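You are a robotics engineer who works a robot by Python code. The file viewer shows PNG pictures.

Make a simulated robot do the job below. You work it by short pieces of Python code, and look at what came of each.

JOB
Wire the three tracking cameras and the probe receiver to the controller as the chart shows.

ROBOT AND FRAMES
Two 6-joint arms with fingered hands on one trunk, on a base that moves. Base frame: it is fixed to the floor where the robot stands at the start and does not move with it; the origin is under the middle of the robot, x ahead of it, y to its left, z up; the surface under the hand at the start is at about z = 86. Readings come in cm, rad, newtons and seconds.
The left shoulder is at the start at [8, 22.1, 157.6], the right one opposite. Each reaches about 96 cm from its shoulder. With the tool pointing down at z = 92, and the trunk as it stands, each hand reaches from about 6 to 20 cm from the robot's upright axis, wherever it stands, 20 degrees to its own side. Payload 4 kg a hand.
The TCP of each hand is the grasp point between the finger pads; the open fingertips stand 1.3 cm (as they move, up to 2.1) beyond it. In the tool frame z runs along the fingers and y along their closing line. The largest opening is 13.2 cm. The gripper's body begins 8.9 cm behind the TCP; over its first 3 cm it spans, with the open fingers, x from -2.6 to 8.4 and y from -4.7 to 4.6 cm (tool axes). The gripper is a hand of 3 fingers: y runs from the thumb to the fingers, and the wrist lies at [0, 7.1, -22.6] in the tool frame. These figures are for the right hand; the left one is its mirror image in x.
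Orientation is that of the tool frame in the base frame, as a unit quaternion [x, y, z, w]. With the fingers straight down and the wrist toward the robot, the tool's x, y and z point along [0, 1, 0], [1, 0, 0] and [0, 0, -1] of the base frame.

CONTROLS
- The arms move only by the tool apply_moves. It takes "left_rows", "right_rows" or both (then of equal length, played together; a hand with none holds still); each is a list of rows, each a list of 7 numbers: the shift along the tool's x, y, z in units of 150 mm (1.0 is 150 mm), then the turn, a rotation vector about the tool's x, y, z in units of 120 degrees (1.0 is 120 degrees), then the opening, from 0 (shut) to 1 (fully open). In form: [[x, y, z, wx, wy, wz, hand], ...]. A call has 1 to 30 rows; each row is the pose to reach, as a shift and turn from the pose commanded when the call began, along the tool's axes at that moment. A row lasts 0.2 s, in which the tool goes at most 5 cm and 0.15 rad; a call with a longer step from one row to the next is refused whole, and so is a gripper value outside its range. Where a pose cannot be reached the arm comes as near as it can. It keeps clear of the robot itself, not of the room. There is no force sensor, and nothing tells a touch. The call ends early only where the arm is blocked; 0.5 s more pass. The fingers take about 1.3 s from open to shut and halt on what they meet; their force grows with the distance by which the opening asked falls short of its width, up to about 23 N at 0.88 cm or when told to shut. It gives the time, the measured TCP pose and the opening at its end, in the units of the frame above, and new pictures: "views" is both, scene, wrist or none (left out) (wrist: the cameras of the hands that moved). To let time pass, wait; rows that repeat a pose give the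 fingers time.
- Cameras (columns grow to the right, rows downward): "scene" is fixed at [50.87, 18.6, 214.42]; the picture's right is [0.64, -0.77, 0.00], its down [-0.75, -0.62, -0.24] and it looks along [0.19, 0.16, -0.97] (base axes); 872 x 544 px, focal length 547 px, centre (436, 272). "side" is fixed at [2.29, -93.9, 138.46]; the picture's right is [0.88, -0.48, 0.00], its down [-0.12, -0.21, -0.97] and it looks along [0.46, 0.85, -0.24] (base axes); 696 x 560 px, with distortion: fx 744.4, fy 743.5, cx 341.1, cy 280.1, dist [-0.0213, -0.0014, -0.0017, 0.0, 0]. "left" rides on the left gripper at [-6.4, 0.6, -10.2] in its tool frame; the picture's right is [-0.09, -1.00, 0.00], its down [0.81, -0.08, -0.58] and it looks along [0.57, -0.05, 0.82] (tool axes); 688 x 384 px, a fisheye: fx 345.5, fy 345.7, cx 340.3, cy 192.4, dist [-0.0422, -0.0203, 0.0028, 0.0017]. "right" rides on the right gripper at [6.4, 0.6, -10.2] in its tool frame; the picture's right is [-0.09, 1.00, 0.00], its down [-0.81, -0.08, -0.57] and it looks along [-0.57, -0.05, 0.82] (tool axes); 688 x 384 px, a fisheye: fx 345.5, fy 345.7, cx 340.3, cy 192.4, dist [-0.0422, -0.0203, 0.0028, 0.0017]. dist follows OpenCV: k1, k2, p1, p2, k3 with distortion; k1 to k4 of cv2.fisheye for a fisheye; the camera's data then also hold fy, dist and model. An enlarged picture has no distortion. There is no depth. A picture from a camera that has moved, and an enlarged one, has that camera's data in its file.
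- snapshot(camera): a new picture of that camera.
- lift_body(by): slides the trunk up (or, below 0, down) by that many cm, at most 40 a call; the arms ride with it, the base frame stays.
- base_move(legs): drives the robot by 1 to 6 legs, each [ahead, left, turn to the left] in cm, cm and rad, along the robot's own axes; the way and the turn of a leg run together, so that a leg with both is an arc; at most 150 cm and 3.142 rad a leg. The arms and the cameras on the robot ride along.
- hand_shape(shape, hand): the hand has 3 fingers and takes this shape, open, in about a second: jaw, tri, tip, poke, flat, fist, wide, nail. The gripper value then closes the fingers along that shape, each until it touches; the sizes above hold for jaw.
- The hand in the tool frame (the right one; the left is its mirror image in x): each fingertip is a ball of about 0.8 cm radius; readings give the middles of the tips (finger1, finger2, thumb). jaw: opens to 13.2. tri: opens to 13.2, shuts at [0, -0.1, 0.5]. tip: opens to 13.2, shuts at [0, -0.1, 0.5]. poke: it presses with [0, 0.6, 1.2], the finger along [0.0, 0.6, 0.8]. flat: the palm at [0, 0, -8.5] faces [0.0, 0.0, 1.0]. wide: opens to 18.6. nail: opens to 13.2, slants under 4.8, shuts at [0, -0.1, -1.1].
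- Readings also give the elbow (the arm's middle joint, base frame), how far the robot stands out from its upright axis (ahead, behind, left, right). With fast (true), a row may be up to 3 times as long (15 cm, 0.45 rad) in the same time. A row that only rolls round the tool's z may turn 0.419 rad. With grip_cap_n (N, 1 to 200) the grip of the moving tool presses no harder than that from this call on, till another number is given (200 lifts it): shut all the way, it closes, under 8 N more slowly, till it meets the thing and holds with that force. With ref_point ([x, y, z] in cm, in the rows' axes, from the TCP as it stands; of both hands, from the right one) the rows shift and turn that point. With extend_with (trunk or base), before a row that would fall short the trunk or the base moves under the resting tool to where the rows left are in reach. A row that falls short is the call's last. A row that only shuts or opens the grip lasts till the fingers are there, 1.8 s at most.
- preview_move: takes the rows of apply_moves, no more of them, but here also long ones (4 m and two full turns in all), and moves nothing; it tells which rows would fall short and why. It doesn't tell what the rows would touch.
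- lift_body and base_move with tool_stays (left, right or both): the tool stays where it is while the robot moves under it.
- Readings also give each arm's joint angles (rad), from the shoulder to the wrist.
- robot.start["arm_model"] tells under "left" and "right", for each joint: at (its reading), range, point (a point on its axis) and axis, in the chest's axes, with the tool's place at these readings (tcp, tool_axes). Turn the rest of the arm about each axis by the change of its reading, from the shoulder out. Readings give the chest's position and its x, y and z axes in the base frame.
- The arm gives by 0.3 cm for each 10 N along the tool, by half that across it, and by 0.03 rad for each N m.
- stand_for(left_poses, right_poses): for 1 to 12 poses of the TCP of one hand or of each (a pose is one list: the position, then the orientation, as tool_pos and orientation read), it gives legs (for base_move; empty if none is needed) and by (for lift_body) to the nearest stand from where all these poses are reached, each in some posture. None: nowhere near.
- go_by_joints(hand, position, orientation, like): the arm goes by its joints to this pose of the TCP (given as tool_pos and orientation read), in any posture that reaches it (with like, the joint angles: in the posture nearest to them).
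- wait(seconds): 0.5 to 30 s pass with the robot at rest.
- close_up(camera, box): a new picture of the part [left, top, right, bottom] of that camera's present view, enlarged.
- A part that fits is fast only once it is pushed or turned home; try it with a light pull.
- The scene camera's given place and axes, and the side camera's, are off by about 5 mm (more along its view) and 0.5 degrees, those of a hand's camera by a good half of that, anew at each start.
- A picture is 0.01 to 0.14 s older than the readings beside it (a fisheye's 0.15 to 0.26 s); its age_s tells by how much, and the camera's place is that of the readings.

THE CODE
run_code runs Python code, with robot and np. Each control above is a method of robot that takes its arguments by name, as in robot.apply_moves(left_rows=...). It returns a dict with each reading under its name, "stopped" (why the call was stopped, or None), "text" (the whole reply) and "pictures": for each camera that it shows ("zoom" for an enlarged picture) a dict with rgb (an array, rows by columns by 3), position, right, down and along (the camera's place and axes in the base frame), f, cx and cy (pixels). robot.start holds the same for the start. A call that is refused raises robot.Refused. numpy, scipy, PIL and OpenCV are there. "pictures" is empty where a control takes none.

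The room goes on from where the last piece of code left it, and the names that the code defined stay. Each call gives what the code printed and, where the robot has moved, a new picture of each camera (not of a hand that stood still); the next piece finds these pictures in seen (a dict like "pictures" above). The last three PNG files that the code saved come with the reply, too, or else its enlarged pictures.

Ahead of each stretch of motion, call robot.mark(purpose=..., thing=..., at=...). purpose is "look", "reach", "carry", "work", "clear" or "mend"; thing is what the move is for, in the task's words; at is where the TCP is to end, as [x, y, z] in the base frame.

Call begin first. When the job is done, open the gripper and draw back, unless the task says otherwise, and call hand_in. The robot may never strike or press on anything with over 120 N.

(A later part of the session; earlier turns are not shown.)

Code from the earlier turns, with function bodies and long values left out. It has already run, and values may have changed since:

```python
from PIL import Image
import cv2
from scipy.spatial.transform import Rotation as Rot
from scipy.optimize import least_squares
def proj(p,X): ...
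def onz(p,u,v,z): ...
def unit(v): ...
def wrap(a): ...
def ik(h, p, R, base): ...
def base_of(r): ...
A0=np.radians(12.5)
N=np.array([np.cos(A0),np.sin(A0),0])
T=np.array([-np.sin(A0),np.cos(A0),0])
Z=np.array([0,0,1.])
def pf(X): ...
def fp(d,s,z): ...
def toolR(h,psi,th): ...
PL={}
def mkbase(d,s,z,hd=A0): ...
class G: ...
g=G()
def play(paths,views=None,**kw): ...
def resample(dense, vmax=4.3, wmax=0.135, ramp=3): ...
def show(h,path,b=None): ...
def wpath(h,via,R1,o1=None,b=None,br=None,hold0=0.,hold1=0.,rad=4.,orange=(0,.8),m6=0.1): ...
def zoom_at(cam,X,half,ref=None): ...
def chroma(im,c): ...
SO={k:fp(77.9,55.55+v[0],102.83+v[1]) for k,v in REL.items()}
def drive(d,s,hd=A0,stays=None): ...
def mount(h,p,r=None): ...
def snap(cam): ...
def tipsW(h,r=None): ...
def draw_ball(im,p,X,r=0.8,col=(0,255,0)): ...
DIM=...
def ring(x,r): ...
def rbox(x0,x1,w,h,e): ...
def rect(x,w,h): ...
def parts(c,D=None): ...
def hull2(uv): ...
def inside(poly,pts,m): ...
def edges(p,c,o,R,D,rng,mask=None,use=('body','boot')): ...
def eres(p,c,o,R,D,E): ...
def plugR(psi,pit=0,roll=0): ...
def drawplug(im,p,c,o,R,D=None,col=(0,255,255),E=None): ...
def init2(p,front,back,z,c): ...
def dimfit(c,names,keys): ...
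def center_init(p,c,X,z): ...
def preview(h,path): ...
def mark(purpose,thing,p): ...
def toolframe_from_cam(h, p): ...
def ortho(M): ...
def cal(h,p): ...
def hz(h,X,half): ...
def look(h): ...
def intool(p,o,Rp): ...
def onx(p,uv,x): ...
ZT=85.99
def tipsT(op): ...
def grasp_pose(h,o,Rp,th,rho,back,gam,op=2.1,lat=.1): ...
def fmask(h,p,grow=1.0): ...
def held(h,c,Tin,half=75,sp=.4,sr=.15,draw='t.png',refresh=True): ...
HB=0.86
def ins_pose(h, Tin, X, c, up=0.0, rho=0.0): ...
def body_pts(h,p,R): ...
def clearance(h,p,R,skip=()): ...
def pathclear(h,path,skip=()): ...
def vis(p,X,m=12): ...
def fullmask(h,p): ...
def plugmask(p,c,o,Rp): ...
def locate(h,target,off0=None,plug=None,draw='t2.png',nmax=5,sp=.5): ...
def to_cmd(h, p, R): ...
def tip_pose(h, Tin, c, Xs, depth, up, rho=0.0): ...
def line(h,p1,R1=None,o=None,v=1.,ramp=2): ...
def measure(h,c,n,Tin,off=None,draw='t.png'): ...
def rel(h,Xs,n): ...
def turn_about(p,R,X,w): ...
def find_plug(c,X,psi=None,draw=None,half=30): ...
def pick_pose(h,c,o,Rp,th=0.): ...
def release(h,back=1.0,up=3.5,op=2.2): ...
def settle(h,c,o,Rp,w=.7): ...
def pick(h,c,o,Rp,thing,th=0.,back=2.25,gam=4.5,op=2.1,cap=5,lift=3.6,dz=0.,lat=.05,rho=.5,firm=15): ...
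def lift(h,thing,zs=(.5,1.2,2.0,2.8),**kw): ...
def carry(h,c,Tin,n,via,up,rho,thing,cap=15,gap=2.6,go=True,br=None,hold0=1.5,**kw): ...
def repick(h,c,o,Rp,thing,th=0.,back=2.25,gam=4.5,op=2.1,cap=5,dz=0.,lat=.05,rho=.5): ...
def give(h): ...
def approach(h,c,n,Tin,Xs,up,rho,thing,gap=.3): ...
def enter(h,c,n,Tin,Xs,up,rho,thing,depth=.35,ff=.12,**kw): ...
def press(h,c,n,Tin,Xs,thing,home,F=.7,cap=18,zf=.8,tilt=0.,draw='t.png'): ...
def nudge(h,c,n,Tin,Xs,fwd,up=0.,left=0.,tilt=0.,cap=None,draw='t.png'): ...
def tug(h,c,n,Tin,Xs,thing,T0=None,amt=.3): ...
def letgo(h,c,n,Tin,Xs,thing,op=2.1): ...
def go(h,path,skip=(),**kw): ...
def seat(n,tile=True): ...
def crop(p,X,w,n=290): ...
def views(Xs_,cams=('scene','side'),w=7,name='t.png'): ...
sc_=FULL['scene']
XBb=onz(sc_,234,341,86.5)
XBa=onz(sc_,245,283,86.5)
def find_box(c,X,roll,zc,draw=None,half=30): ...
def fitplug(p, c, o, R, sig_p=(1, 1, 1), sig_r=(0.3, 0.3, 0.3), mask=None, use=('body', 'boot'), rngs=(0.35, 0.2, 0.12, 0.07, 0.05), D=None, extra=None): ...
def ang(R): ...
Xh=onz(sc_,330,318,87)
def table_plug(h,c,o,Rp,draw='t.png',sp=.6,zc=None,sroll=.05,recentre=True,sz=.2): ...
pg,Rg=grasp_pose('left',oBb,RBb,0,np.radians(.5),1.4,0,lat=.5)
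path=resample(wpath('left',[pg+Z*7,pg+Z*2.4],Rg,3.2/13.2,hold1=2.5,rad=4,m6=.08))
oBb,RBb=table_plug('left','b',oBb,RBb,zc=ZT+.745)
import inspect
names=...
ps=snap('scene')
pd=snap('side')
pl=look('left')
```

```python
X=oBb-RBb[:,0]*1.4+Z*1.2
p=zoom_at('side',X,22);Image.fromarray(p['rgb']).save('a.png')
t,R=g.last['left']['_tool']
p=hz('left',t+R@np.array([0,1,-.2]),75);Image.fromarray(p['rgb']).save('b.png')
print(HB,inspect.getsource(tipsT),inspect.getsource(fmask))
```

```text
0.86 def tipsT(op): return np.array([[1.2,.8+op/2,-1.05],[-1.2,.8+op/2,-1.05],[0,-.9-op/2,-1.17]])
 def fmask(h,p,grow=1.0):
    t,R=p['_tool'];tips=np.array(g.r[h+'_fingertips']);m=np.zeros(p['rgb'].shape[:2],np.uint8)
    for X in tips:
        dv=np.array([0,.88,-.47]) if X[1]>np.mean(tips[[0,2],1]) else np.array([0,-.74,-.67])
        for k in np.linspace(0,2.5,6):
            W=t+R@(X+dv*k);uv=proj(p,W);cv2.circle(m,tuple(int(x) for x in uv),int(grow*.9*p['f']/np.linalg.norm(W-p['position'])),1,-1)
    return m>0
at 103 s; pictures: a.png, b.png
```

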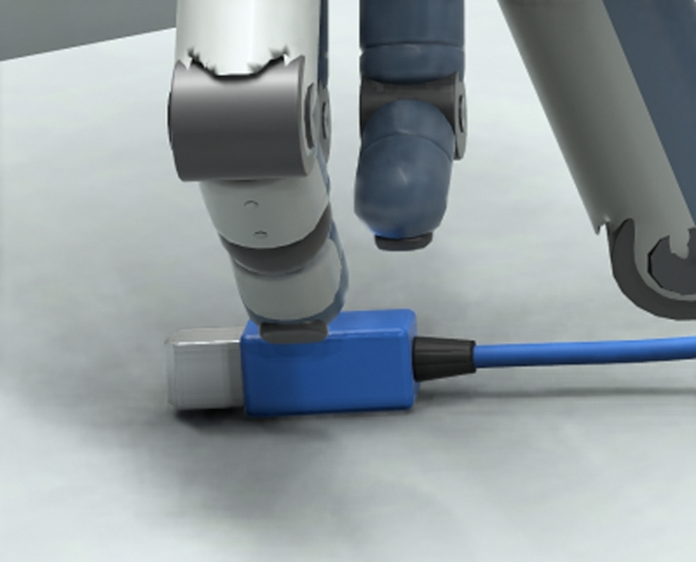

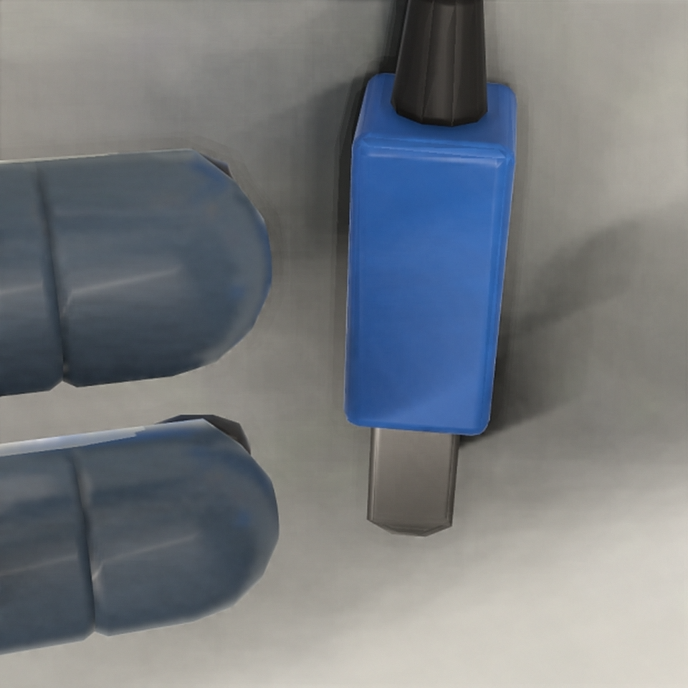

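```python
ims=[]
for X in [PL['B2a'][0]+fp(-2,0,-.4),PL['B2b'][0]+fp(-2,0,-.4),SO['DATA2'],SO['CDATA'],SO['PROBE'],SO['LINK']]:
    p=zoom_at('side',X,14);ims.append(cv2.resize(p['rgb'],(460,400),interpolation=cv2.INTER_AREA))
Image.fromarray(np.vstack([np.hstack(ims[:3]),np.hstack(ims[3:])])).save('a.png')
```

```text
at 103 s; pictures: a.png
```

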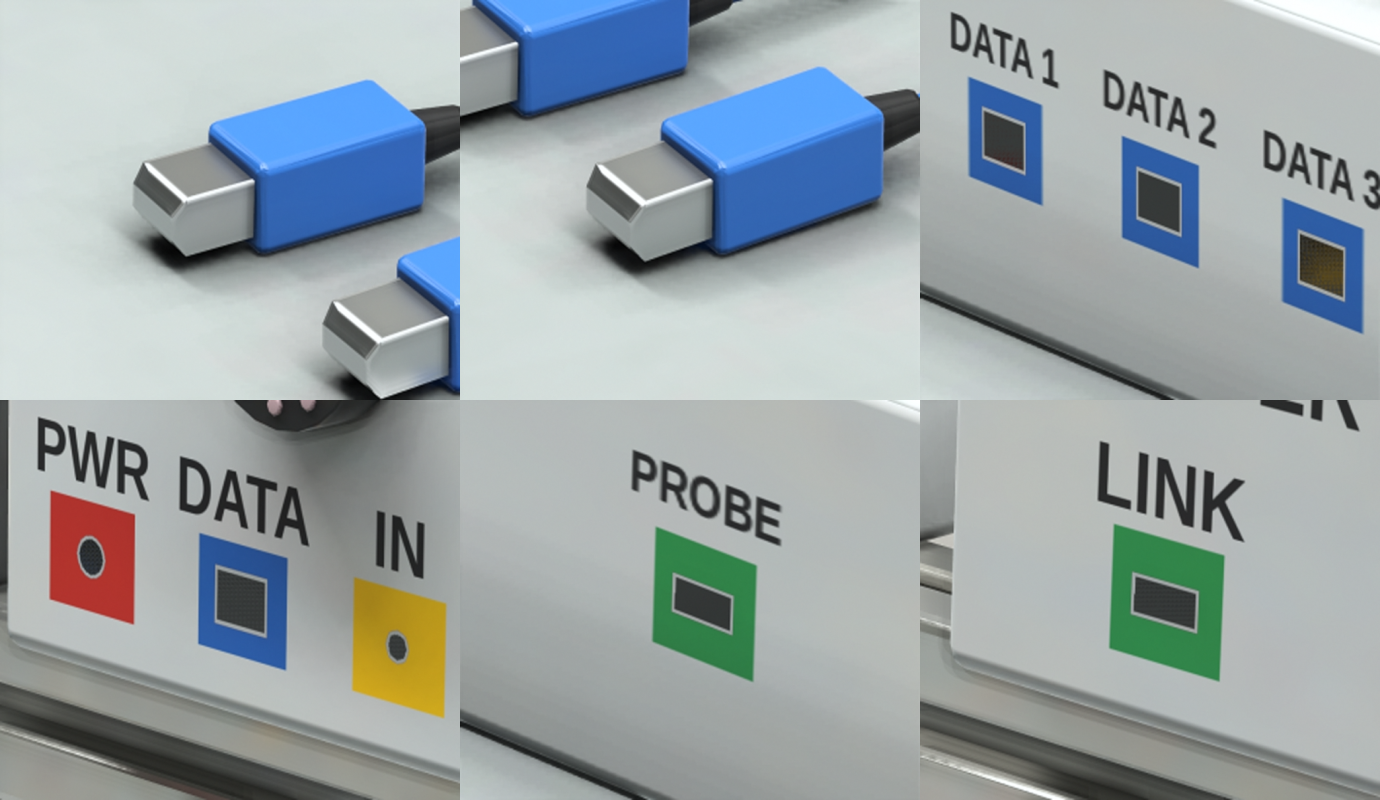

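```python
h='left';p0,R0=g.cmd[h];o=g.op[h]
u=RBb[:,0].copy();u[2]=0;u=unit(u);v=unit(np.cross(Z,u))   # to the left of the heading = thumb side
print(v@R0[:,1])
def P_(y,z): q=p0+v*y;q[2]=85.78+z;return (q,R0,o)
rows=[P_(0,1.9),P_(0.05,1.3),P_(.2,1.05),P_(.5,1.05),P_(.95,1.38),P_(1.5,1.6),P_(2.0,1.7),P_(2.2,1.9),P_(1.7,2.3),P_(1.0,2.3)]
mark('work','blue cable plug: tip it flat',rows[-1][0])
play({h:rows})
look(h);p=hz(h,oBb-RBb[:,0]*1.2+v*1.3,85);Image.fromarray(p['rgb']).save('a.png')
p=zoom_at('side',oBb-RBb[:,0]*1.4+Z*1.2,22);Image.fromarray(p['rgb']).save('b.png')
```

```text
-0.9999619154858664
left t 105.2 at [46.13 54.02 88.02] err [-0.11 -0.13 -0.06] rot [0.    0.002 0.002] open 3.16
at 105 s; pictures: scene, left, side, a.png, b.png
```

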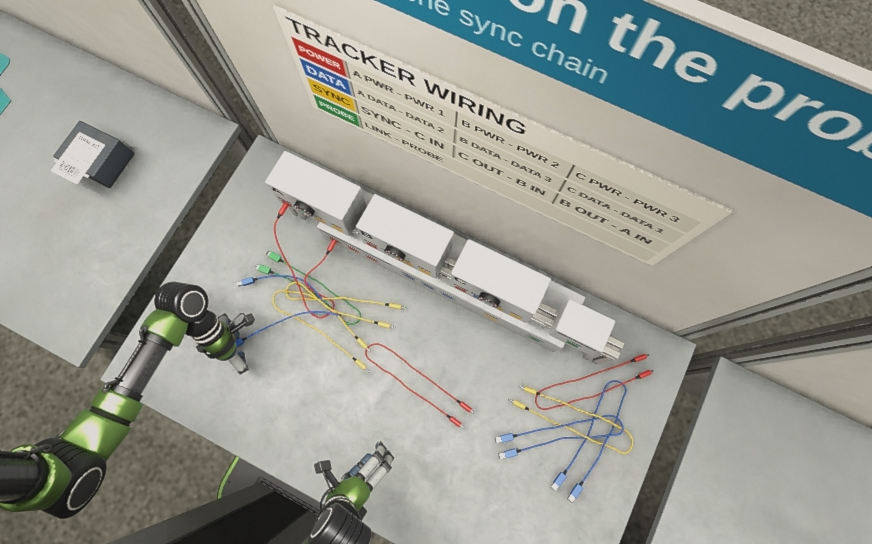

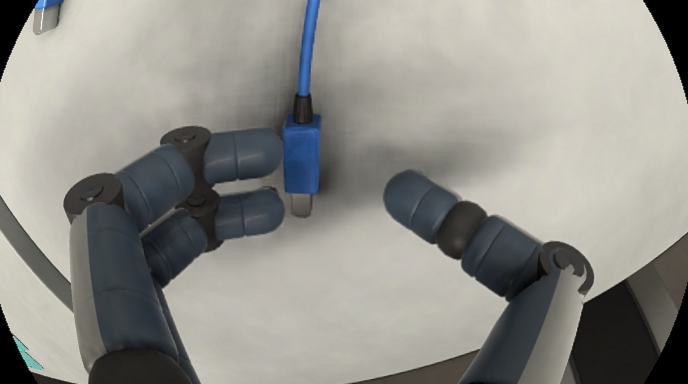

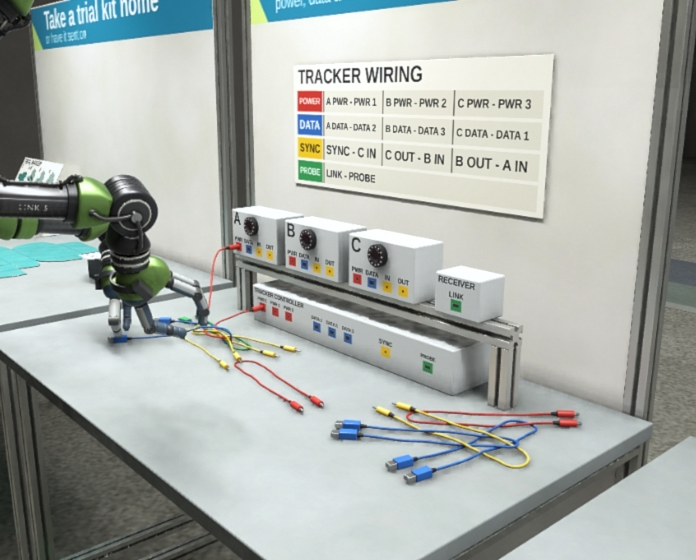

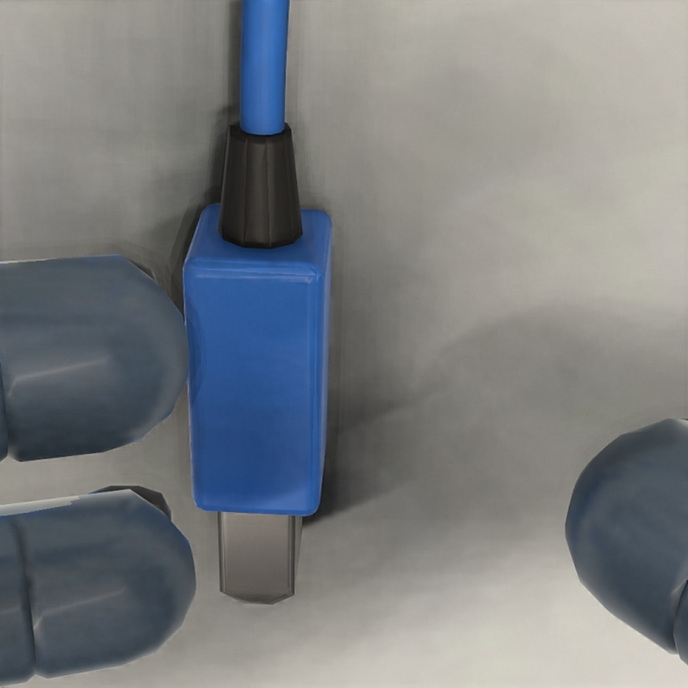

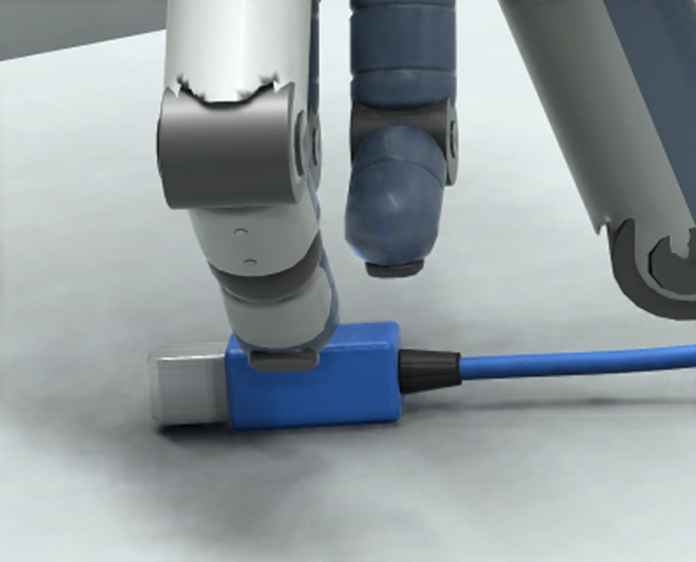

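```python
h='left'
oBb,RBb=table_plug(h,'b',oBb+v*.55,RBb,zc=ZT+.745,draw=None)
p0,R0=g.cmd[h];o=g.op[h]
yc=intool(g.last[h],oBb-RBb[:,0]*1.2,RBb)[0][1];y0=yc-.625+1.66;print(yc,y0)
def P_(y,z): q=p0-v*y;q[2]=85.78+z;return (q,R0,o)
rows=[P_(y0*.3,1.8),P_(y0*.6,1.15),P_(y0-.2,1.0),P_(y0+.15,1.0),P_(y0+.6,1.25),P_(y0+1.1,1.48),P_(y0+1.65,1.62),P_(y0+2.2,1.66),P_(y0+2.7,1.55),P_(y0+3.1,1.4),P_(y0+3.1,1.7),P_(y0+2.6,2.3),P_(y0+1.6,2.3),P_(y0+.9,2.3)]
mark('mend','blue cable plug: tip it flat',rows[-1][0])
play({h:rows})
look(h);p=hz(h,oBb-RBb[:,0]*1.2-v*1.7,85);Image.fromarray(p['rgb']).save('a.png')
p=zoom_at('side',oBb-RBb[:,0]*1.4+Z*1.2,22);Image.fromarray(p['rgb']).save('b.png')
```

```text
table plug [45.54 55.84 86.74] [149.7  -0.1  91.8] 179 0.26 in tool [1.51 1.12 1.32] tool-cmd [-0.02 -0.07 -0.04]
1.1607155093820853 2.1957155093820853
left t 108.4 at [47.99 56.68 87.96] err [ 0.09 -0.09 -0.12] rot [-0.005 -0.001  0.002] open 3.14
at 108 s; pictures: scene, left, side, a.png, b.png
```

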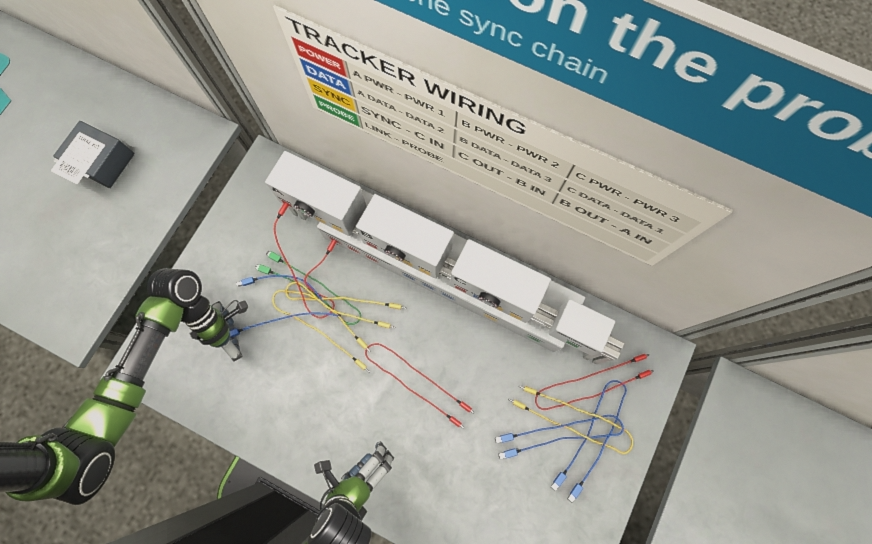

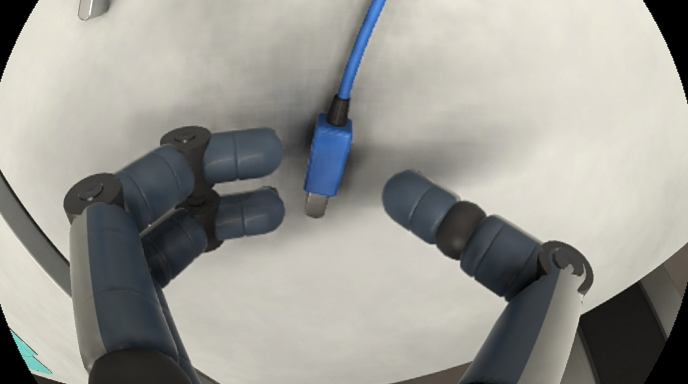

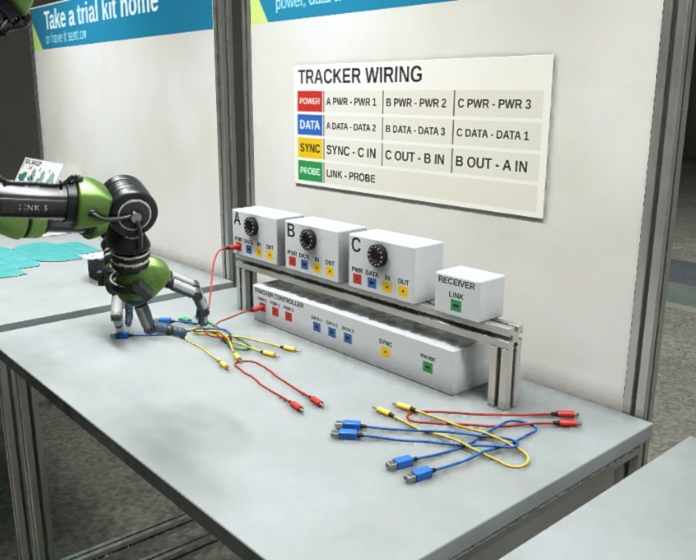

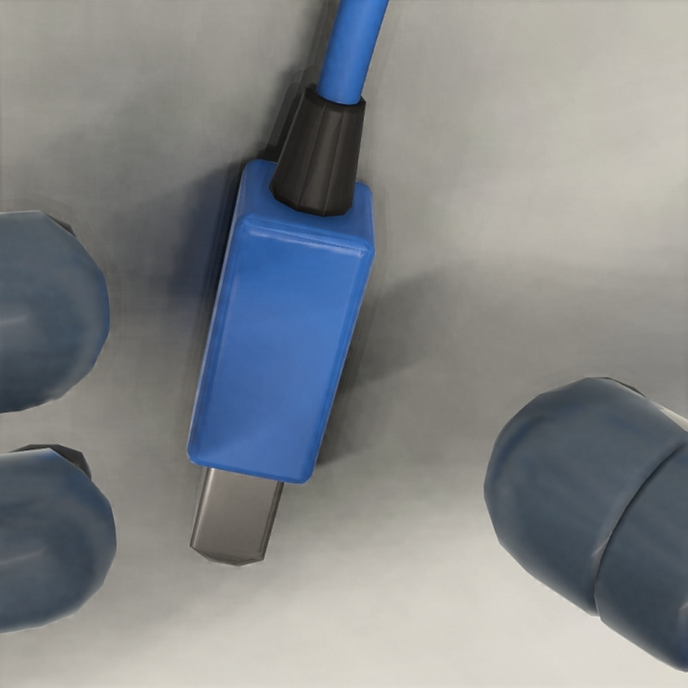

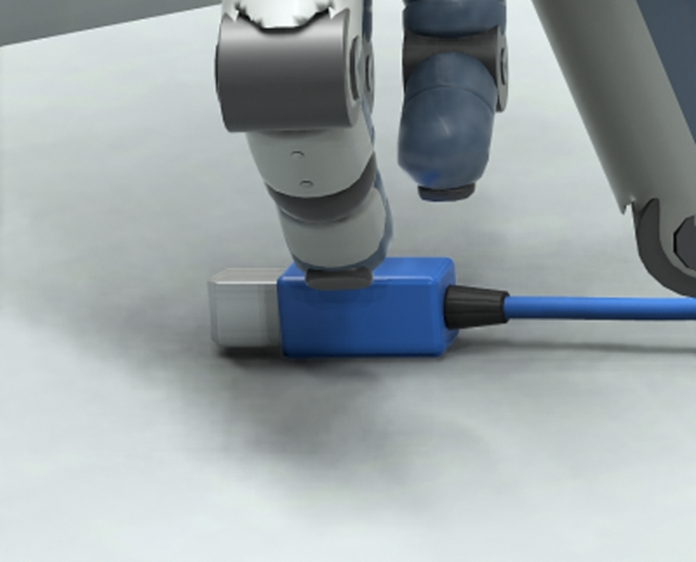

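```python
def top(dc,sc,w,hh,name,res=.04,z=86.4,grid=True):
    # top view in the panel frame (up = toward the panel), stitched from enlarged scene pictures
    W,H=int(w/res),int(hh/res);out=np.zeros((H,W,3),np.uint8);nx=int(np.ceil(w/17));ny=int(np.ceil(hh/17))
    for i in range(nx):
        for j in range(ny):
            x0,x1=W*i//nx,W*(i+1)//nx;y0,y1=H*j//ny,H*(j+1)//ny
            ss=sc+w/2-(np.arange(x0,x1)+.5)*res;ds=dc+hh/2-(np.arange(y0,y1)+.5)*res
            X=ds[:,None,None]*N+ss[None,:,None]*T+z*Z
            p=zoom_at('scene',fp(ds.mean(),ss.mean(),z),56);uv=proj(p,(X-fp(.35,-.42,0)).reshape(-1,3)).reshape(y1-y0,x1-x0,2).astype(np.float32)
            out[y0:y1,x0:x1]=cv2.remap(p['rgb'],uv[...,0],uv[...,1],cv2.INTER_LINEAR)
    if grid:
        for s in range(int(np.ceil((sc-w/2)/5))*5,int(sc+w/2)+1,5):
            x=int((sc+w/2-s)/res);cv2.line(out,(x,H-12),(x,H),(0,0,0),1);cv2.putText(out,str(s),(x-10,H-16),0,.5,(0,0,0),1)
        for d in range(int(np.ceil((dc-hh/2)/5))*5,int(dc+hh/2)+1,5):
            y=int((dc+hh/2-d)/res);cv2.line(out,(0,y),(12,y),(0,0,0),1);cv2.putText(out,str(d),(14,y+5),0,.5,(0,0,0),1)
    Image.fromarray(out).save(name)
top(61,44,50,34,'a.png',res=.035)
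p=zoom_at('side',fp(61,42,87),45);Image.fromarray(cv2.resize(p['rgb'],None,fx=1.5,fy=1.5,interpolation=cv2.INTER_CUBIC)).save('b.png')
```

```text
at 108 s; pictures: a.png, b.png
```

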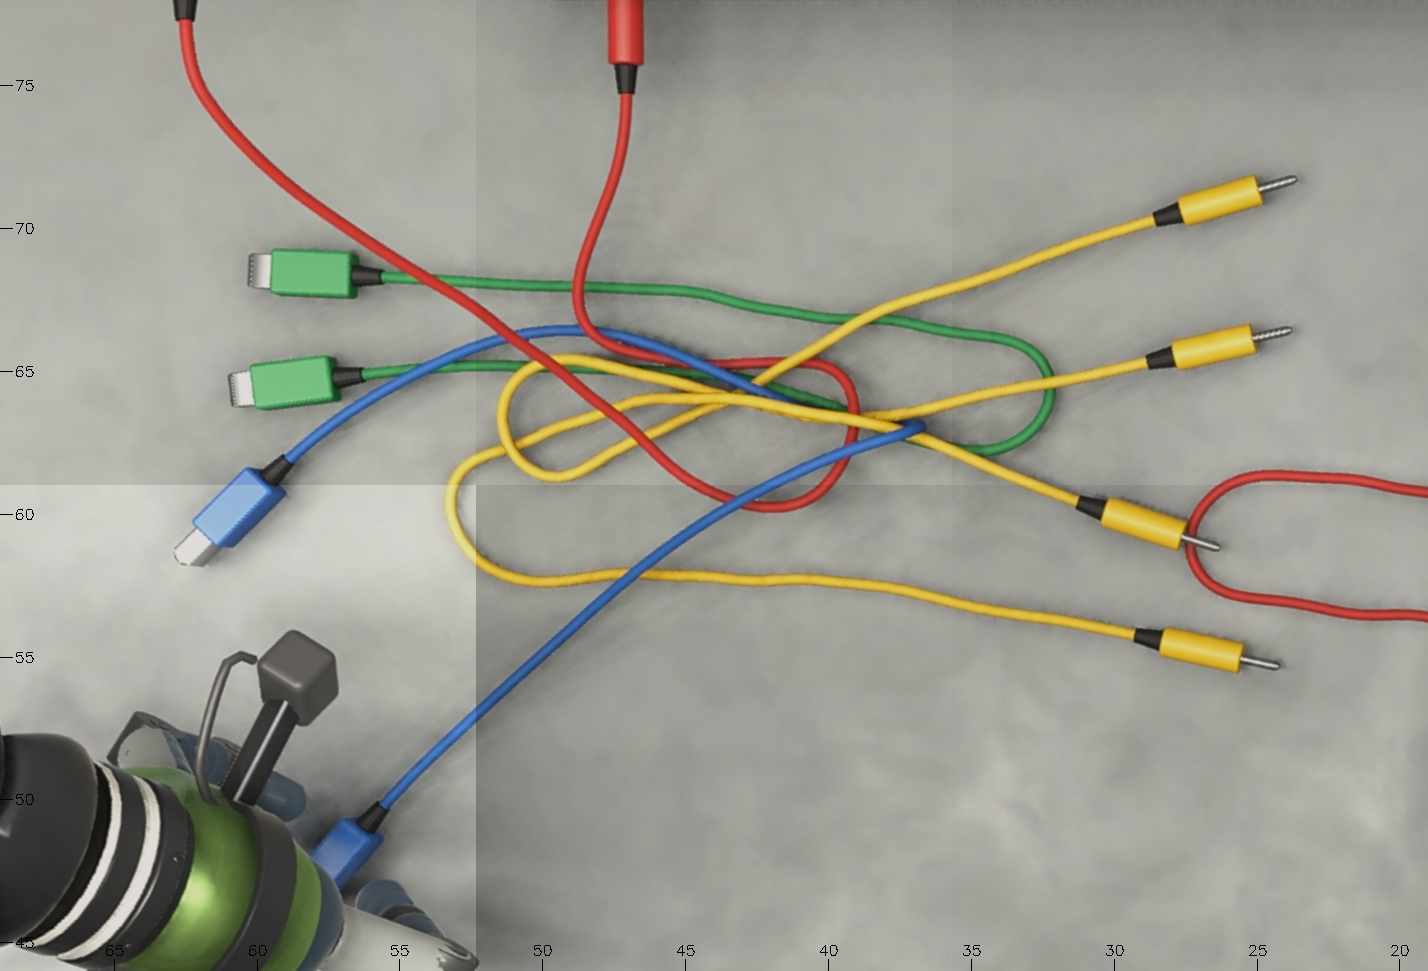

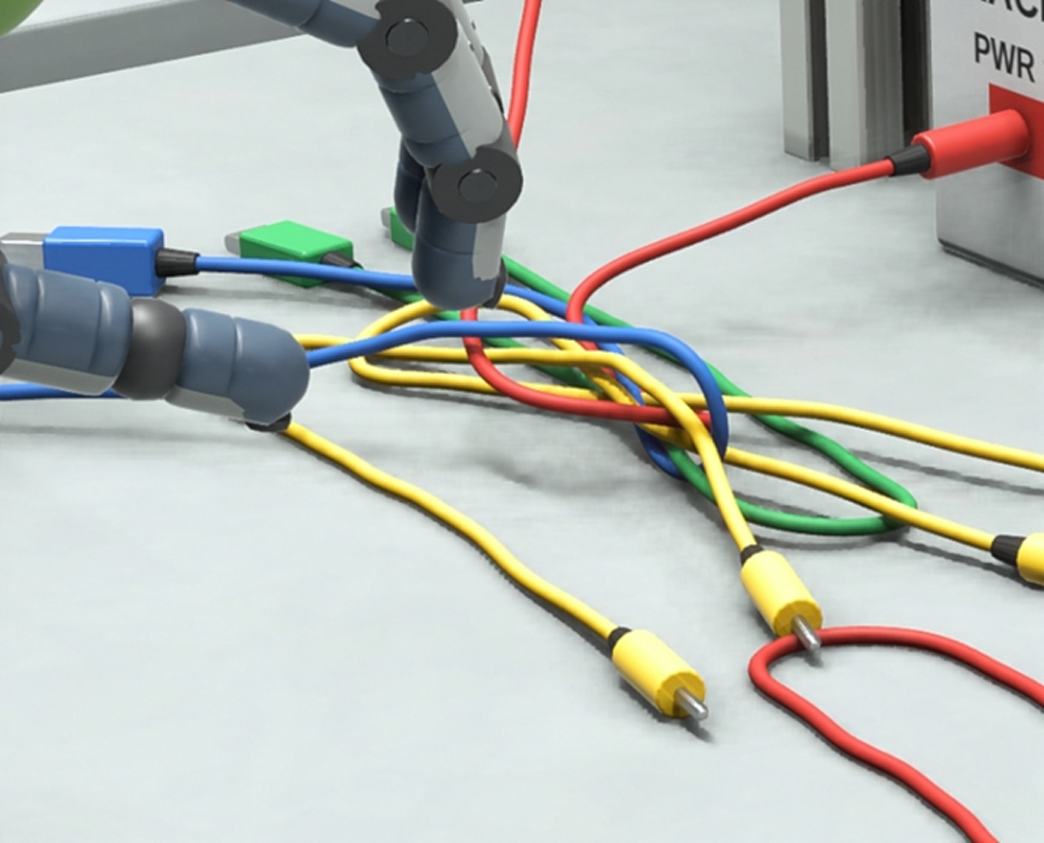

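```python
top(68,-20,40,40,'a.png',res=.035)
p=zoom_at('side',fp(66,-22,87),75);Image.fromarray(cv2.resize(p['rgb'],None,fx=1.7,fy=1.7,interpolation=cv2.INTER_CUBIC)).save('b.png')
```

```text
at 108 s; pictures: a.png, b.png
```

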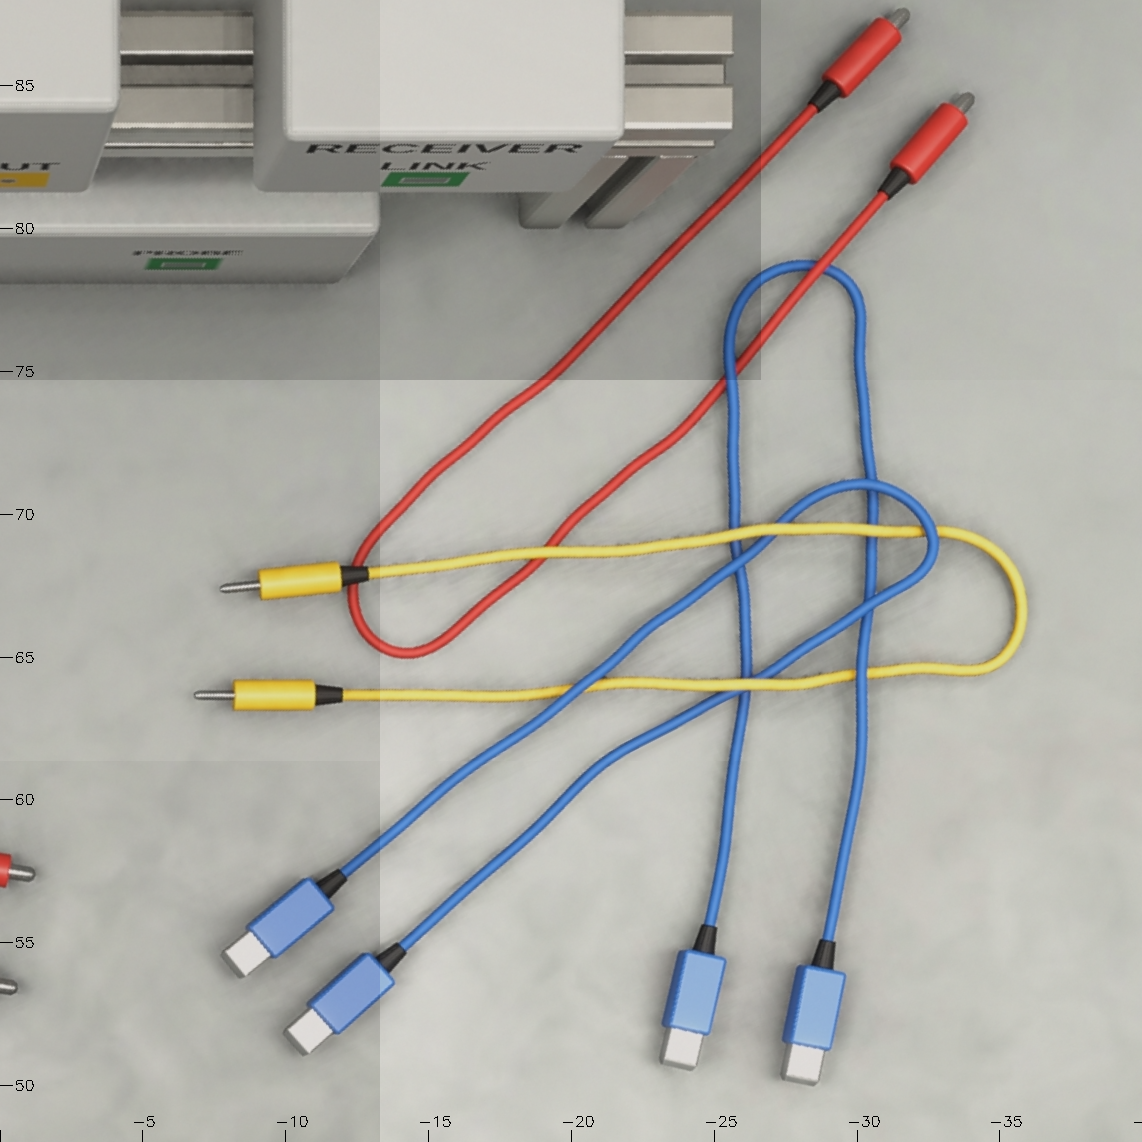

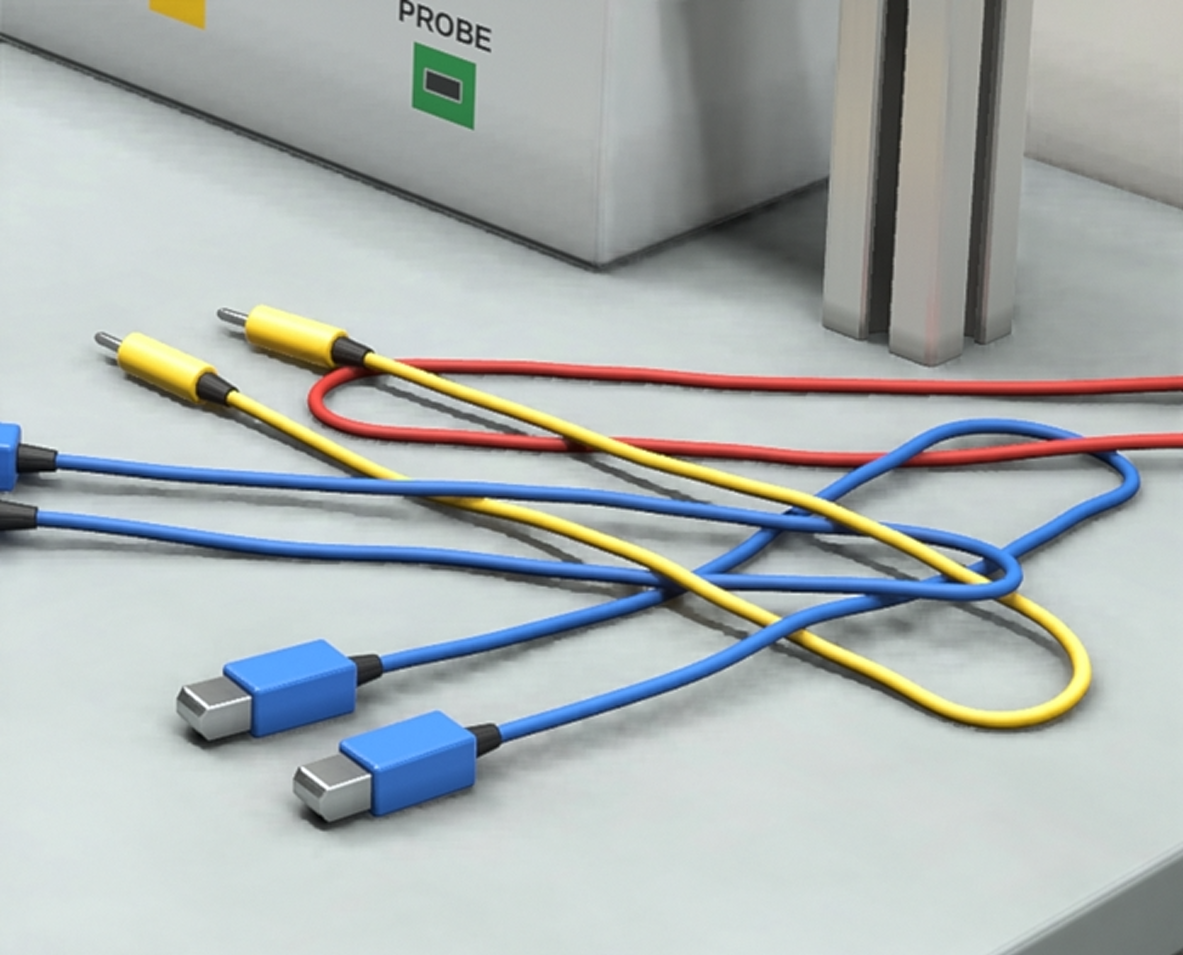

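```python
import types
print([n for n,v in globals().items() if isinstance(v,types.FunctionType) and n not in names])
oY,RY=find_plug('y',fp(58.9,29.4,86.5),draw='a.png')
oYb,RYb=find_plug('y',fp(54.9,27.4,86.5))
b0=base_of(g.r)
def mg(h,p,R,b=None): return [round(float(x[1]),2) for x in ik(h,p,R,b or base_of(g.r))]
Tin0={'left':(np.array([2.25,-.25,-.9]),None)}
def nomT(h,back=2.25,gam=5.5,th=0.):
    p,R=grasp_pose(h,fp(60,0,86.55),plugR(A0),np.radians(th),0.,back,np.radians(gam));return R.T@(fp(60,0,86.55)-p),R.T@plugR(A0)
for h in('right','left'):
    print(h,'Y2a',mg(h,*pick_pose(h,'y',oY,RY)),'Y2b',mg(h,*pick_pose(h,'y',oYb,RYb)))
    for P_ in[(45,10),(35,-5),(30,-3),(45,-12)]:
        print(P_,[mg(h,fp(*P_,90),toolR(h,A0+np.radians(a),0)) for a in(-125,-90,-45,0)])
    for n in('SYNC','CIN','COUT'):
        for rho in(0,10,-10):
            p,R=tip_pose(h,nomT(h),'y',SO[n],1.4,np.radians(6),np.radians(rho));print(n,rho,mg(h,p,R),clearance(h,p,R))
```

```text
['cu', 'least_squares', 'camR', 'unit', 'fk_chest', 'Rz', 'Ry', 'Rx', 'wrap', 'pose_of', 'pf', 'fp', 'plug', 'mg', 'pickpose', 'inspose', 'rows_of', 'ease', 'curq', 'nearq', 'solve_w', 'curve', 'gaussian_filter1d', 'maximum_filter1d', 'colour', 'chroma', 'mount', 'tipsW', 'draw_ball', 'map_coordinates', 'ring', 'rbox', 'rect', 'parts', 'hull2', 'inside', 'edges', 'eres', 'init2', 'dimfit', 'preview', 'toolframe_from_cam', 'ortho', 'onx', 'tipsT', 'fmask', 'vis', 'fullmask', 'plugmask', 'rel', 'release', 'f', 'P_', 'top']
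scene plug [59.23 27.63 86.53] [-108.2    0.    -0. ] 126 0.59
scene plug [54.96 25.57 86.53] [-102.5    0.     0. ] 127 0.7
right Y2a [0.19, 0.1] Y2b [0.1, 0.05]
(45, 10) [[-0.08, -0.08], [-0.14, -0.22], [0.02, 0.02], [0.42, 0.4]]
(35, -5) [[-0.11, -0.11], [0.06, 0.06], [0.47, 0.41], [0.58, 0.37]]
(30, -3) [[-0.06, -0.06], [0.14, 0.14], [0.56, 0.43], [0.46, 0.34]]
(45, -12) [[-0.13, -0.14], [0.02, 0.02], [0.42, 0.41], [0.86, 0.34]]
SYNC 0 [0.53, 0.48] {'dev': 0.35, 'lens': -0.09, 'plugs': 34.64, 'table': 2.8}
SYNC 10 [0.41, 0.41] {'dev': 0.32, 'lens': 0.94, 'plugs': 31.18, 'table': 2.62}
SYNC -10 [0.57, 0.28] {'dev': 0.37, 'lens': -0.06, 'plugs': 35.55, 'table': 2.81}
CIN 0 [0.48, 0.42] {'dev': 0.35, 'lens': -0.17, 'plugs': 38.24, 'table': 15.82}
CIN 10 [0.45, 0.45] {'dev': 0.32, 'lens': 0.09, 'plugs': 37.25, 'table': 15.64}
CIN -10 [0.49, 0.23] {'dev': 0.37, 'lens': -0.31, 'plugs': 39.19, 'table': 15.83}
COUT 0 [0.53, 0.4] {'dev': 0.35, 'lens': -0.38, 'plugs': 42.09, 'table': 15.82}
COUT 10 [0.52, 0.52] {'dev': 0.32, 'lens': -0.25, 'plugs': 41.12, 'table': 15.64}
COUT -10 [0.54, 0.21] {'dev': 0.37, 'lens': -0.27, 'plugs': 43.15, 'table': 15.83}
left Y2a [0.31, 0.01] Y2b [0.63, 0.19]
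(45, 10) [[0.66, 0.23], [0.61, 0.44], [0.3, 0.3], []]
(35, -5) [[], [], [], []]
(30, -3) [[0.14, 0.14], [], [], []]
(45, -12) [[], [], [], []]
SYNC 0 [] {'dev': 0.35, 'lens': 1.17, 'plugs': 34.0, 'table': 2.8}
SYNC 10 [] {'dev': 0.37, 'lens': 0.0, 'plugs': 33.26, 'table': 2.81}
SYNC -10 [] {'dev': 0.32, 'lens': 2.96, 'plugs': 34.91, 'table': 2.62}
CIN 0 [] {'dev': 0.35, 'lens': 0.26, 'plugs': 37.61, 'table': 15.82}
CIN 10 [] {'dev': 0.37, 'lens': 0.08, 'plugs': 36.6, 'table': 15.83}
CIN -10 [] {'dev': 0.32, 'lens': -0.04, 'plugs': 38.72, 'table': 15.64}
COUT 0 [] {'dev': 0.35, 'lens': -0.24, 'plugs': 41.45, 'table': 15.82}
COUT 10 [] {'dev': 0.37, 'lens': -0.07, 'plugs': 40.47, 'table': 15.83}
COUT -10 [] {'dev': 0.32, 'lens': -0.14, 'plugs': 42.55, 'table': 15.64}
at 108 s; pictures: a.png
```

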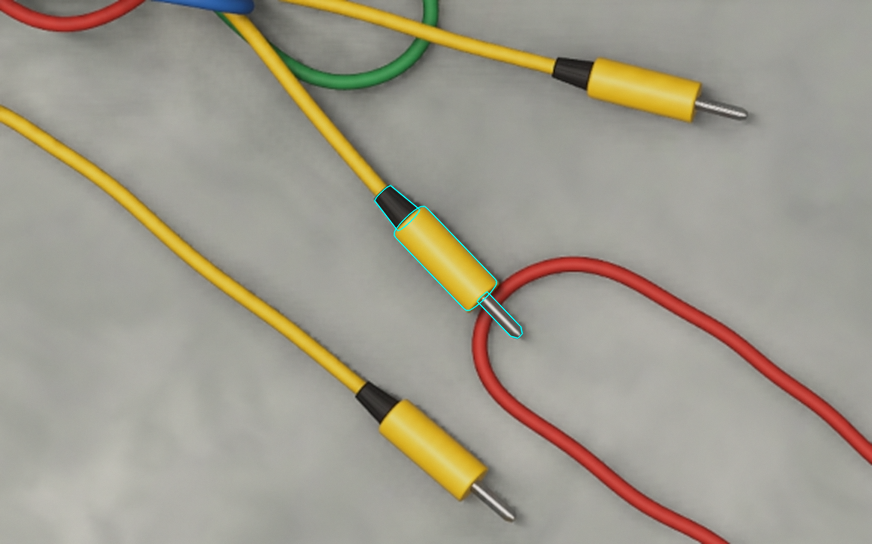

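```python
h='left';oP,RP=oYb,RYb
pg,Rg=pick_pose(h,'y',oP,RP);ph=pg+Z*1.9;p0=g.cmd[h][0]
path=resample(wpath(h,[p0+Z*4,fp(50,42,94),ph+Z*3,ph],Rg,2.1/13.2,hold0=1.5,hold1=1.5,rad=5))
show(h,path);print(pathclear(h,path));print([ (pf(p).round(0).tolist(),round(float(np.degrees(np.arctan2(R[1,0],R[0,0])-A0)))) for p,R,o in path[::3]])
for s in(20,10,0,-5):
    b=mkbase(15.2,s,157.6)
    print(s,[(n,mg(h,*tip_pose(h,nomT(h),'y',SO[n],1.4,np.radians(6),0),b)) for n in('SYNC','CIN')],[(q,mg(h,fp(*q,89.5),toolR(h,A0+np.radians(-108),0),b)) for q in[(47,5),(47,-10),(52,30)]])
```

```text
left 37 rows; min margin 0.1 jump 0.11 q end [-0.8  -0.01  0.    1.39 -0.45 -0.81 -2.41] tilt max 44 zmin 87.7
{'dev': 15.76, 'lens': 16.48, 'plugs': 17.68, 'table': 1.95}
[([48.0, 57.0, 90.0], 148), ([48.0, 55.0, 92.0], 131), ([49.0, 52.0, 93.0], 109), ([49.0, 49.0, 93.0], 85), ([49.0, 46.0, 93.0], 62), ([50.0, 43.0, 94.0], 40), ([51.0, 41.0, 93.0], 18), ([51.0, 38.0, 93.0], -4), ([52.0, 36.0, 93.0], -27), ([53.0, 33.0, 92.0], -51), ([54.0, 31.0, 91.0], -74), ([55.0, 28.0, 90.0], -96), ([55.0, 28.0, 88.0], -107)]
20 [('SYNC', []), ('CIN', [])] [((47, 5), [0.75, 0.31]), ((47, -10), [0.4, 0.4]), ((52, 30), [0.01, -0.18])]
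10 [('SYNC', []), ('CIN', [0.25, 0.25])] [((47, 5), [0.72, 0.24]), ((47, -10), [0.7, 0.34]), ((52, 30), [0.36, 0.04])]
0 [('SYNC', [0.04, 0.04]), ('CIN', [0.25, 0.25])] [((47, 5), [0.44, 0.09]), ((47, -10), [0.81, 0.28]), ((52, 30), [0.81, 0.3])]
-5 [('SYNC', [0.3, 0.3]), ('CIN', [0.28, 0.28])] [((47, 5), [0.17, -0.08]), ((47, -10), [0.72, 0.24]), ((52, 30), [0.86, 0.35])]
at 108 s; pictures: none, as the robot has not moved
```

```python
mark('reach','yellow sync cable plug',ph);go(h,path)
oP,RP=table_plug(h,'y',oP,RP)
p=zoom_at('side',oP-RP[:,0]*1.4+Z*1,24);Image.fromarray(p['rgb']).save('b.png')
```

```text
left 37 rows; min margin 0.1 jump 0.11 q end [-0.8  -0.01  0.    1.39 -0.45 -0.81 -2.41] tilt max 44 zmin 87.7
{'dev': 15.76, 'lens': 16.48, 'plugs': 17.68, 'table': 1.95}
left t 112.6 at [50.37 41.59 93.43] err [-0.02 -0.01 -0.11] rot [-0.002  0.002 -0.005] open 2.61
left t 117.0 at [55.35 27.62 87.77] err [-0.07 -0.1   0.09] rot [-0.001 -0.001 -0.004] open 2.2
table plug [55.14 25.52 86.4 ] [-103.1    2.4    0. ] 158 0.24 in tool [ 2.18 -0.31  1.33] tool-cmd [ 0.08 -0.03  0.05]
at 117 s; pictures: scene, left, side, t.png, b.png
```

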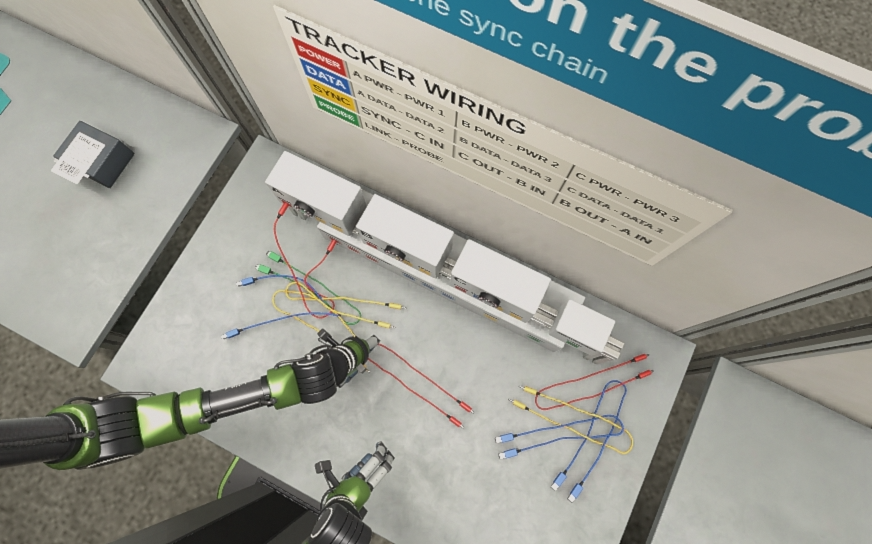

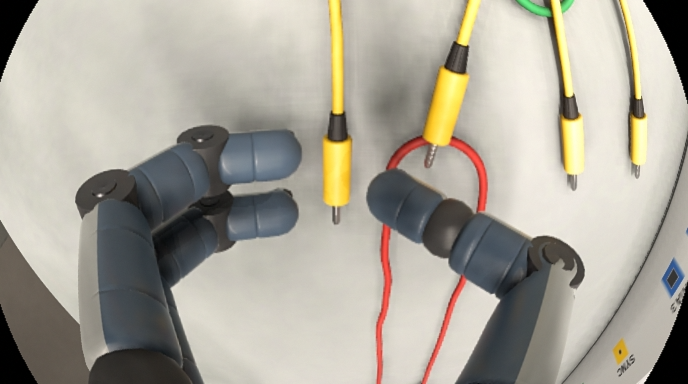

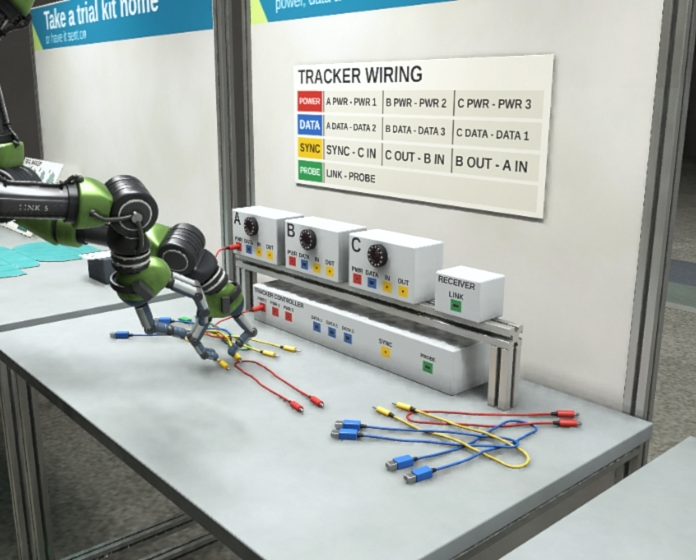

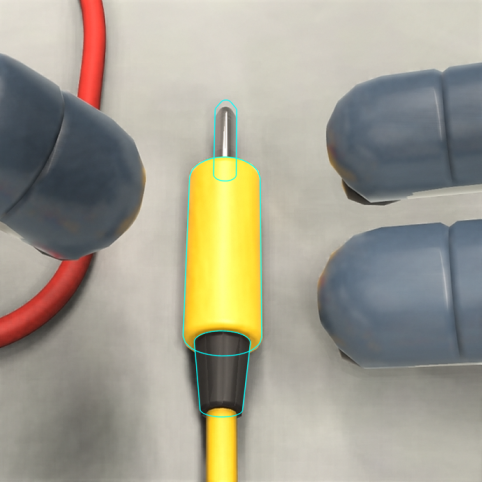

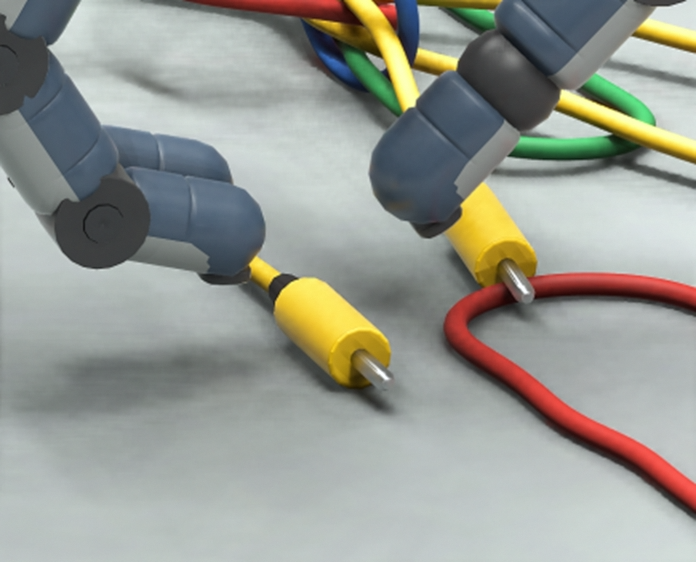

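```python
oP=settle(h,'y',oP,RP);RP=plugR(np.arctan2(RP[1,0],RP[0,0]));oP[2]=ZT+.545;print(pf(oP))
Tin=pick(h,'y',oP,RP,'yellow sync cable plug',op=1.7,lat=-.08,back=2.25,gam=4.5)
lift(h,'yellow sync cable')
Tin,pz,o_,R_=held(h,'y',(Tin[0]+np.array([0,0,-.3]),Tin[1]))
```

```text
[55.163 25.612 86.535]
left t 119.4 at [55.62 27.72 85.66] err [ 0.16 -0.15  0.11] rot [-0.006 -0.002 -0.001] open 0.57
[[-1.18, 1.01, -1.06], [1.17, 0.9, -1.0], [0.01, -1.23, -1.33]]
left t 120.7 at [55.46 27.68 88.52] err [ 0.   -0.18  0.17] rot [-0.006  0.    -0.004] open 0.5
[[-1.18, 1.01, -1.06], [1.17, 0.9, -1.0], [0.0, -1.17, -1.22]]
plug [54.961 25.468 89.313] [-102.5    1.6   -0.2] n 78 0.24 [0.003 0.043 0.053 0.001 0.011 0.002] | in tool [ 2.14 -0.25 -0.73] theta -1.4 yaw-to-thumb 4.8
at 121 s; pictures: scene, left, side, t.png
```

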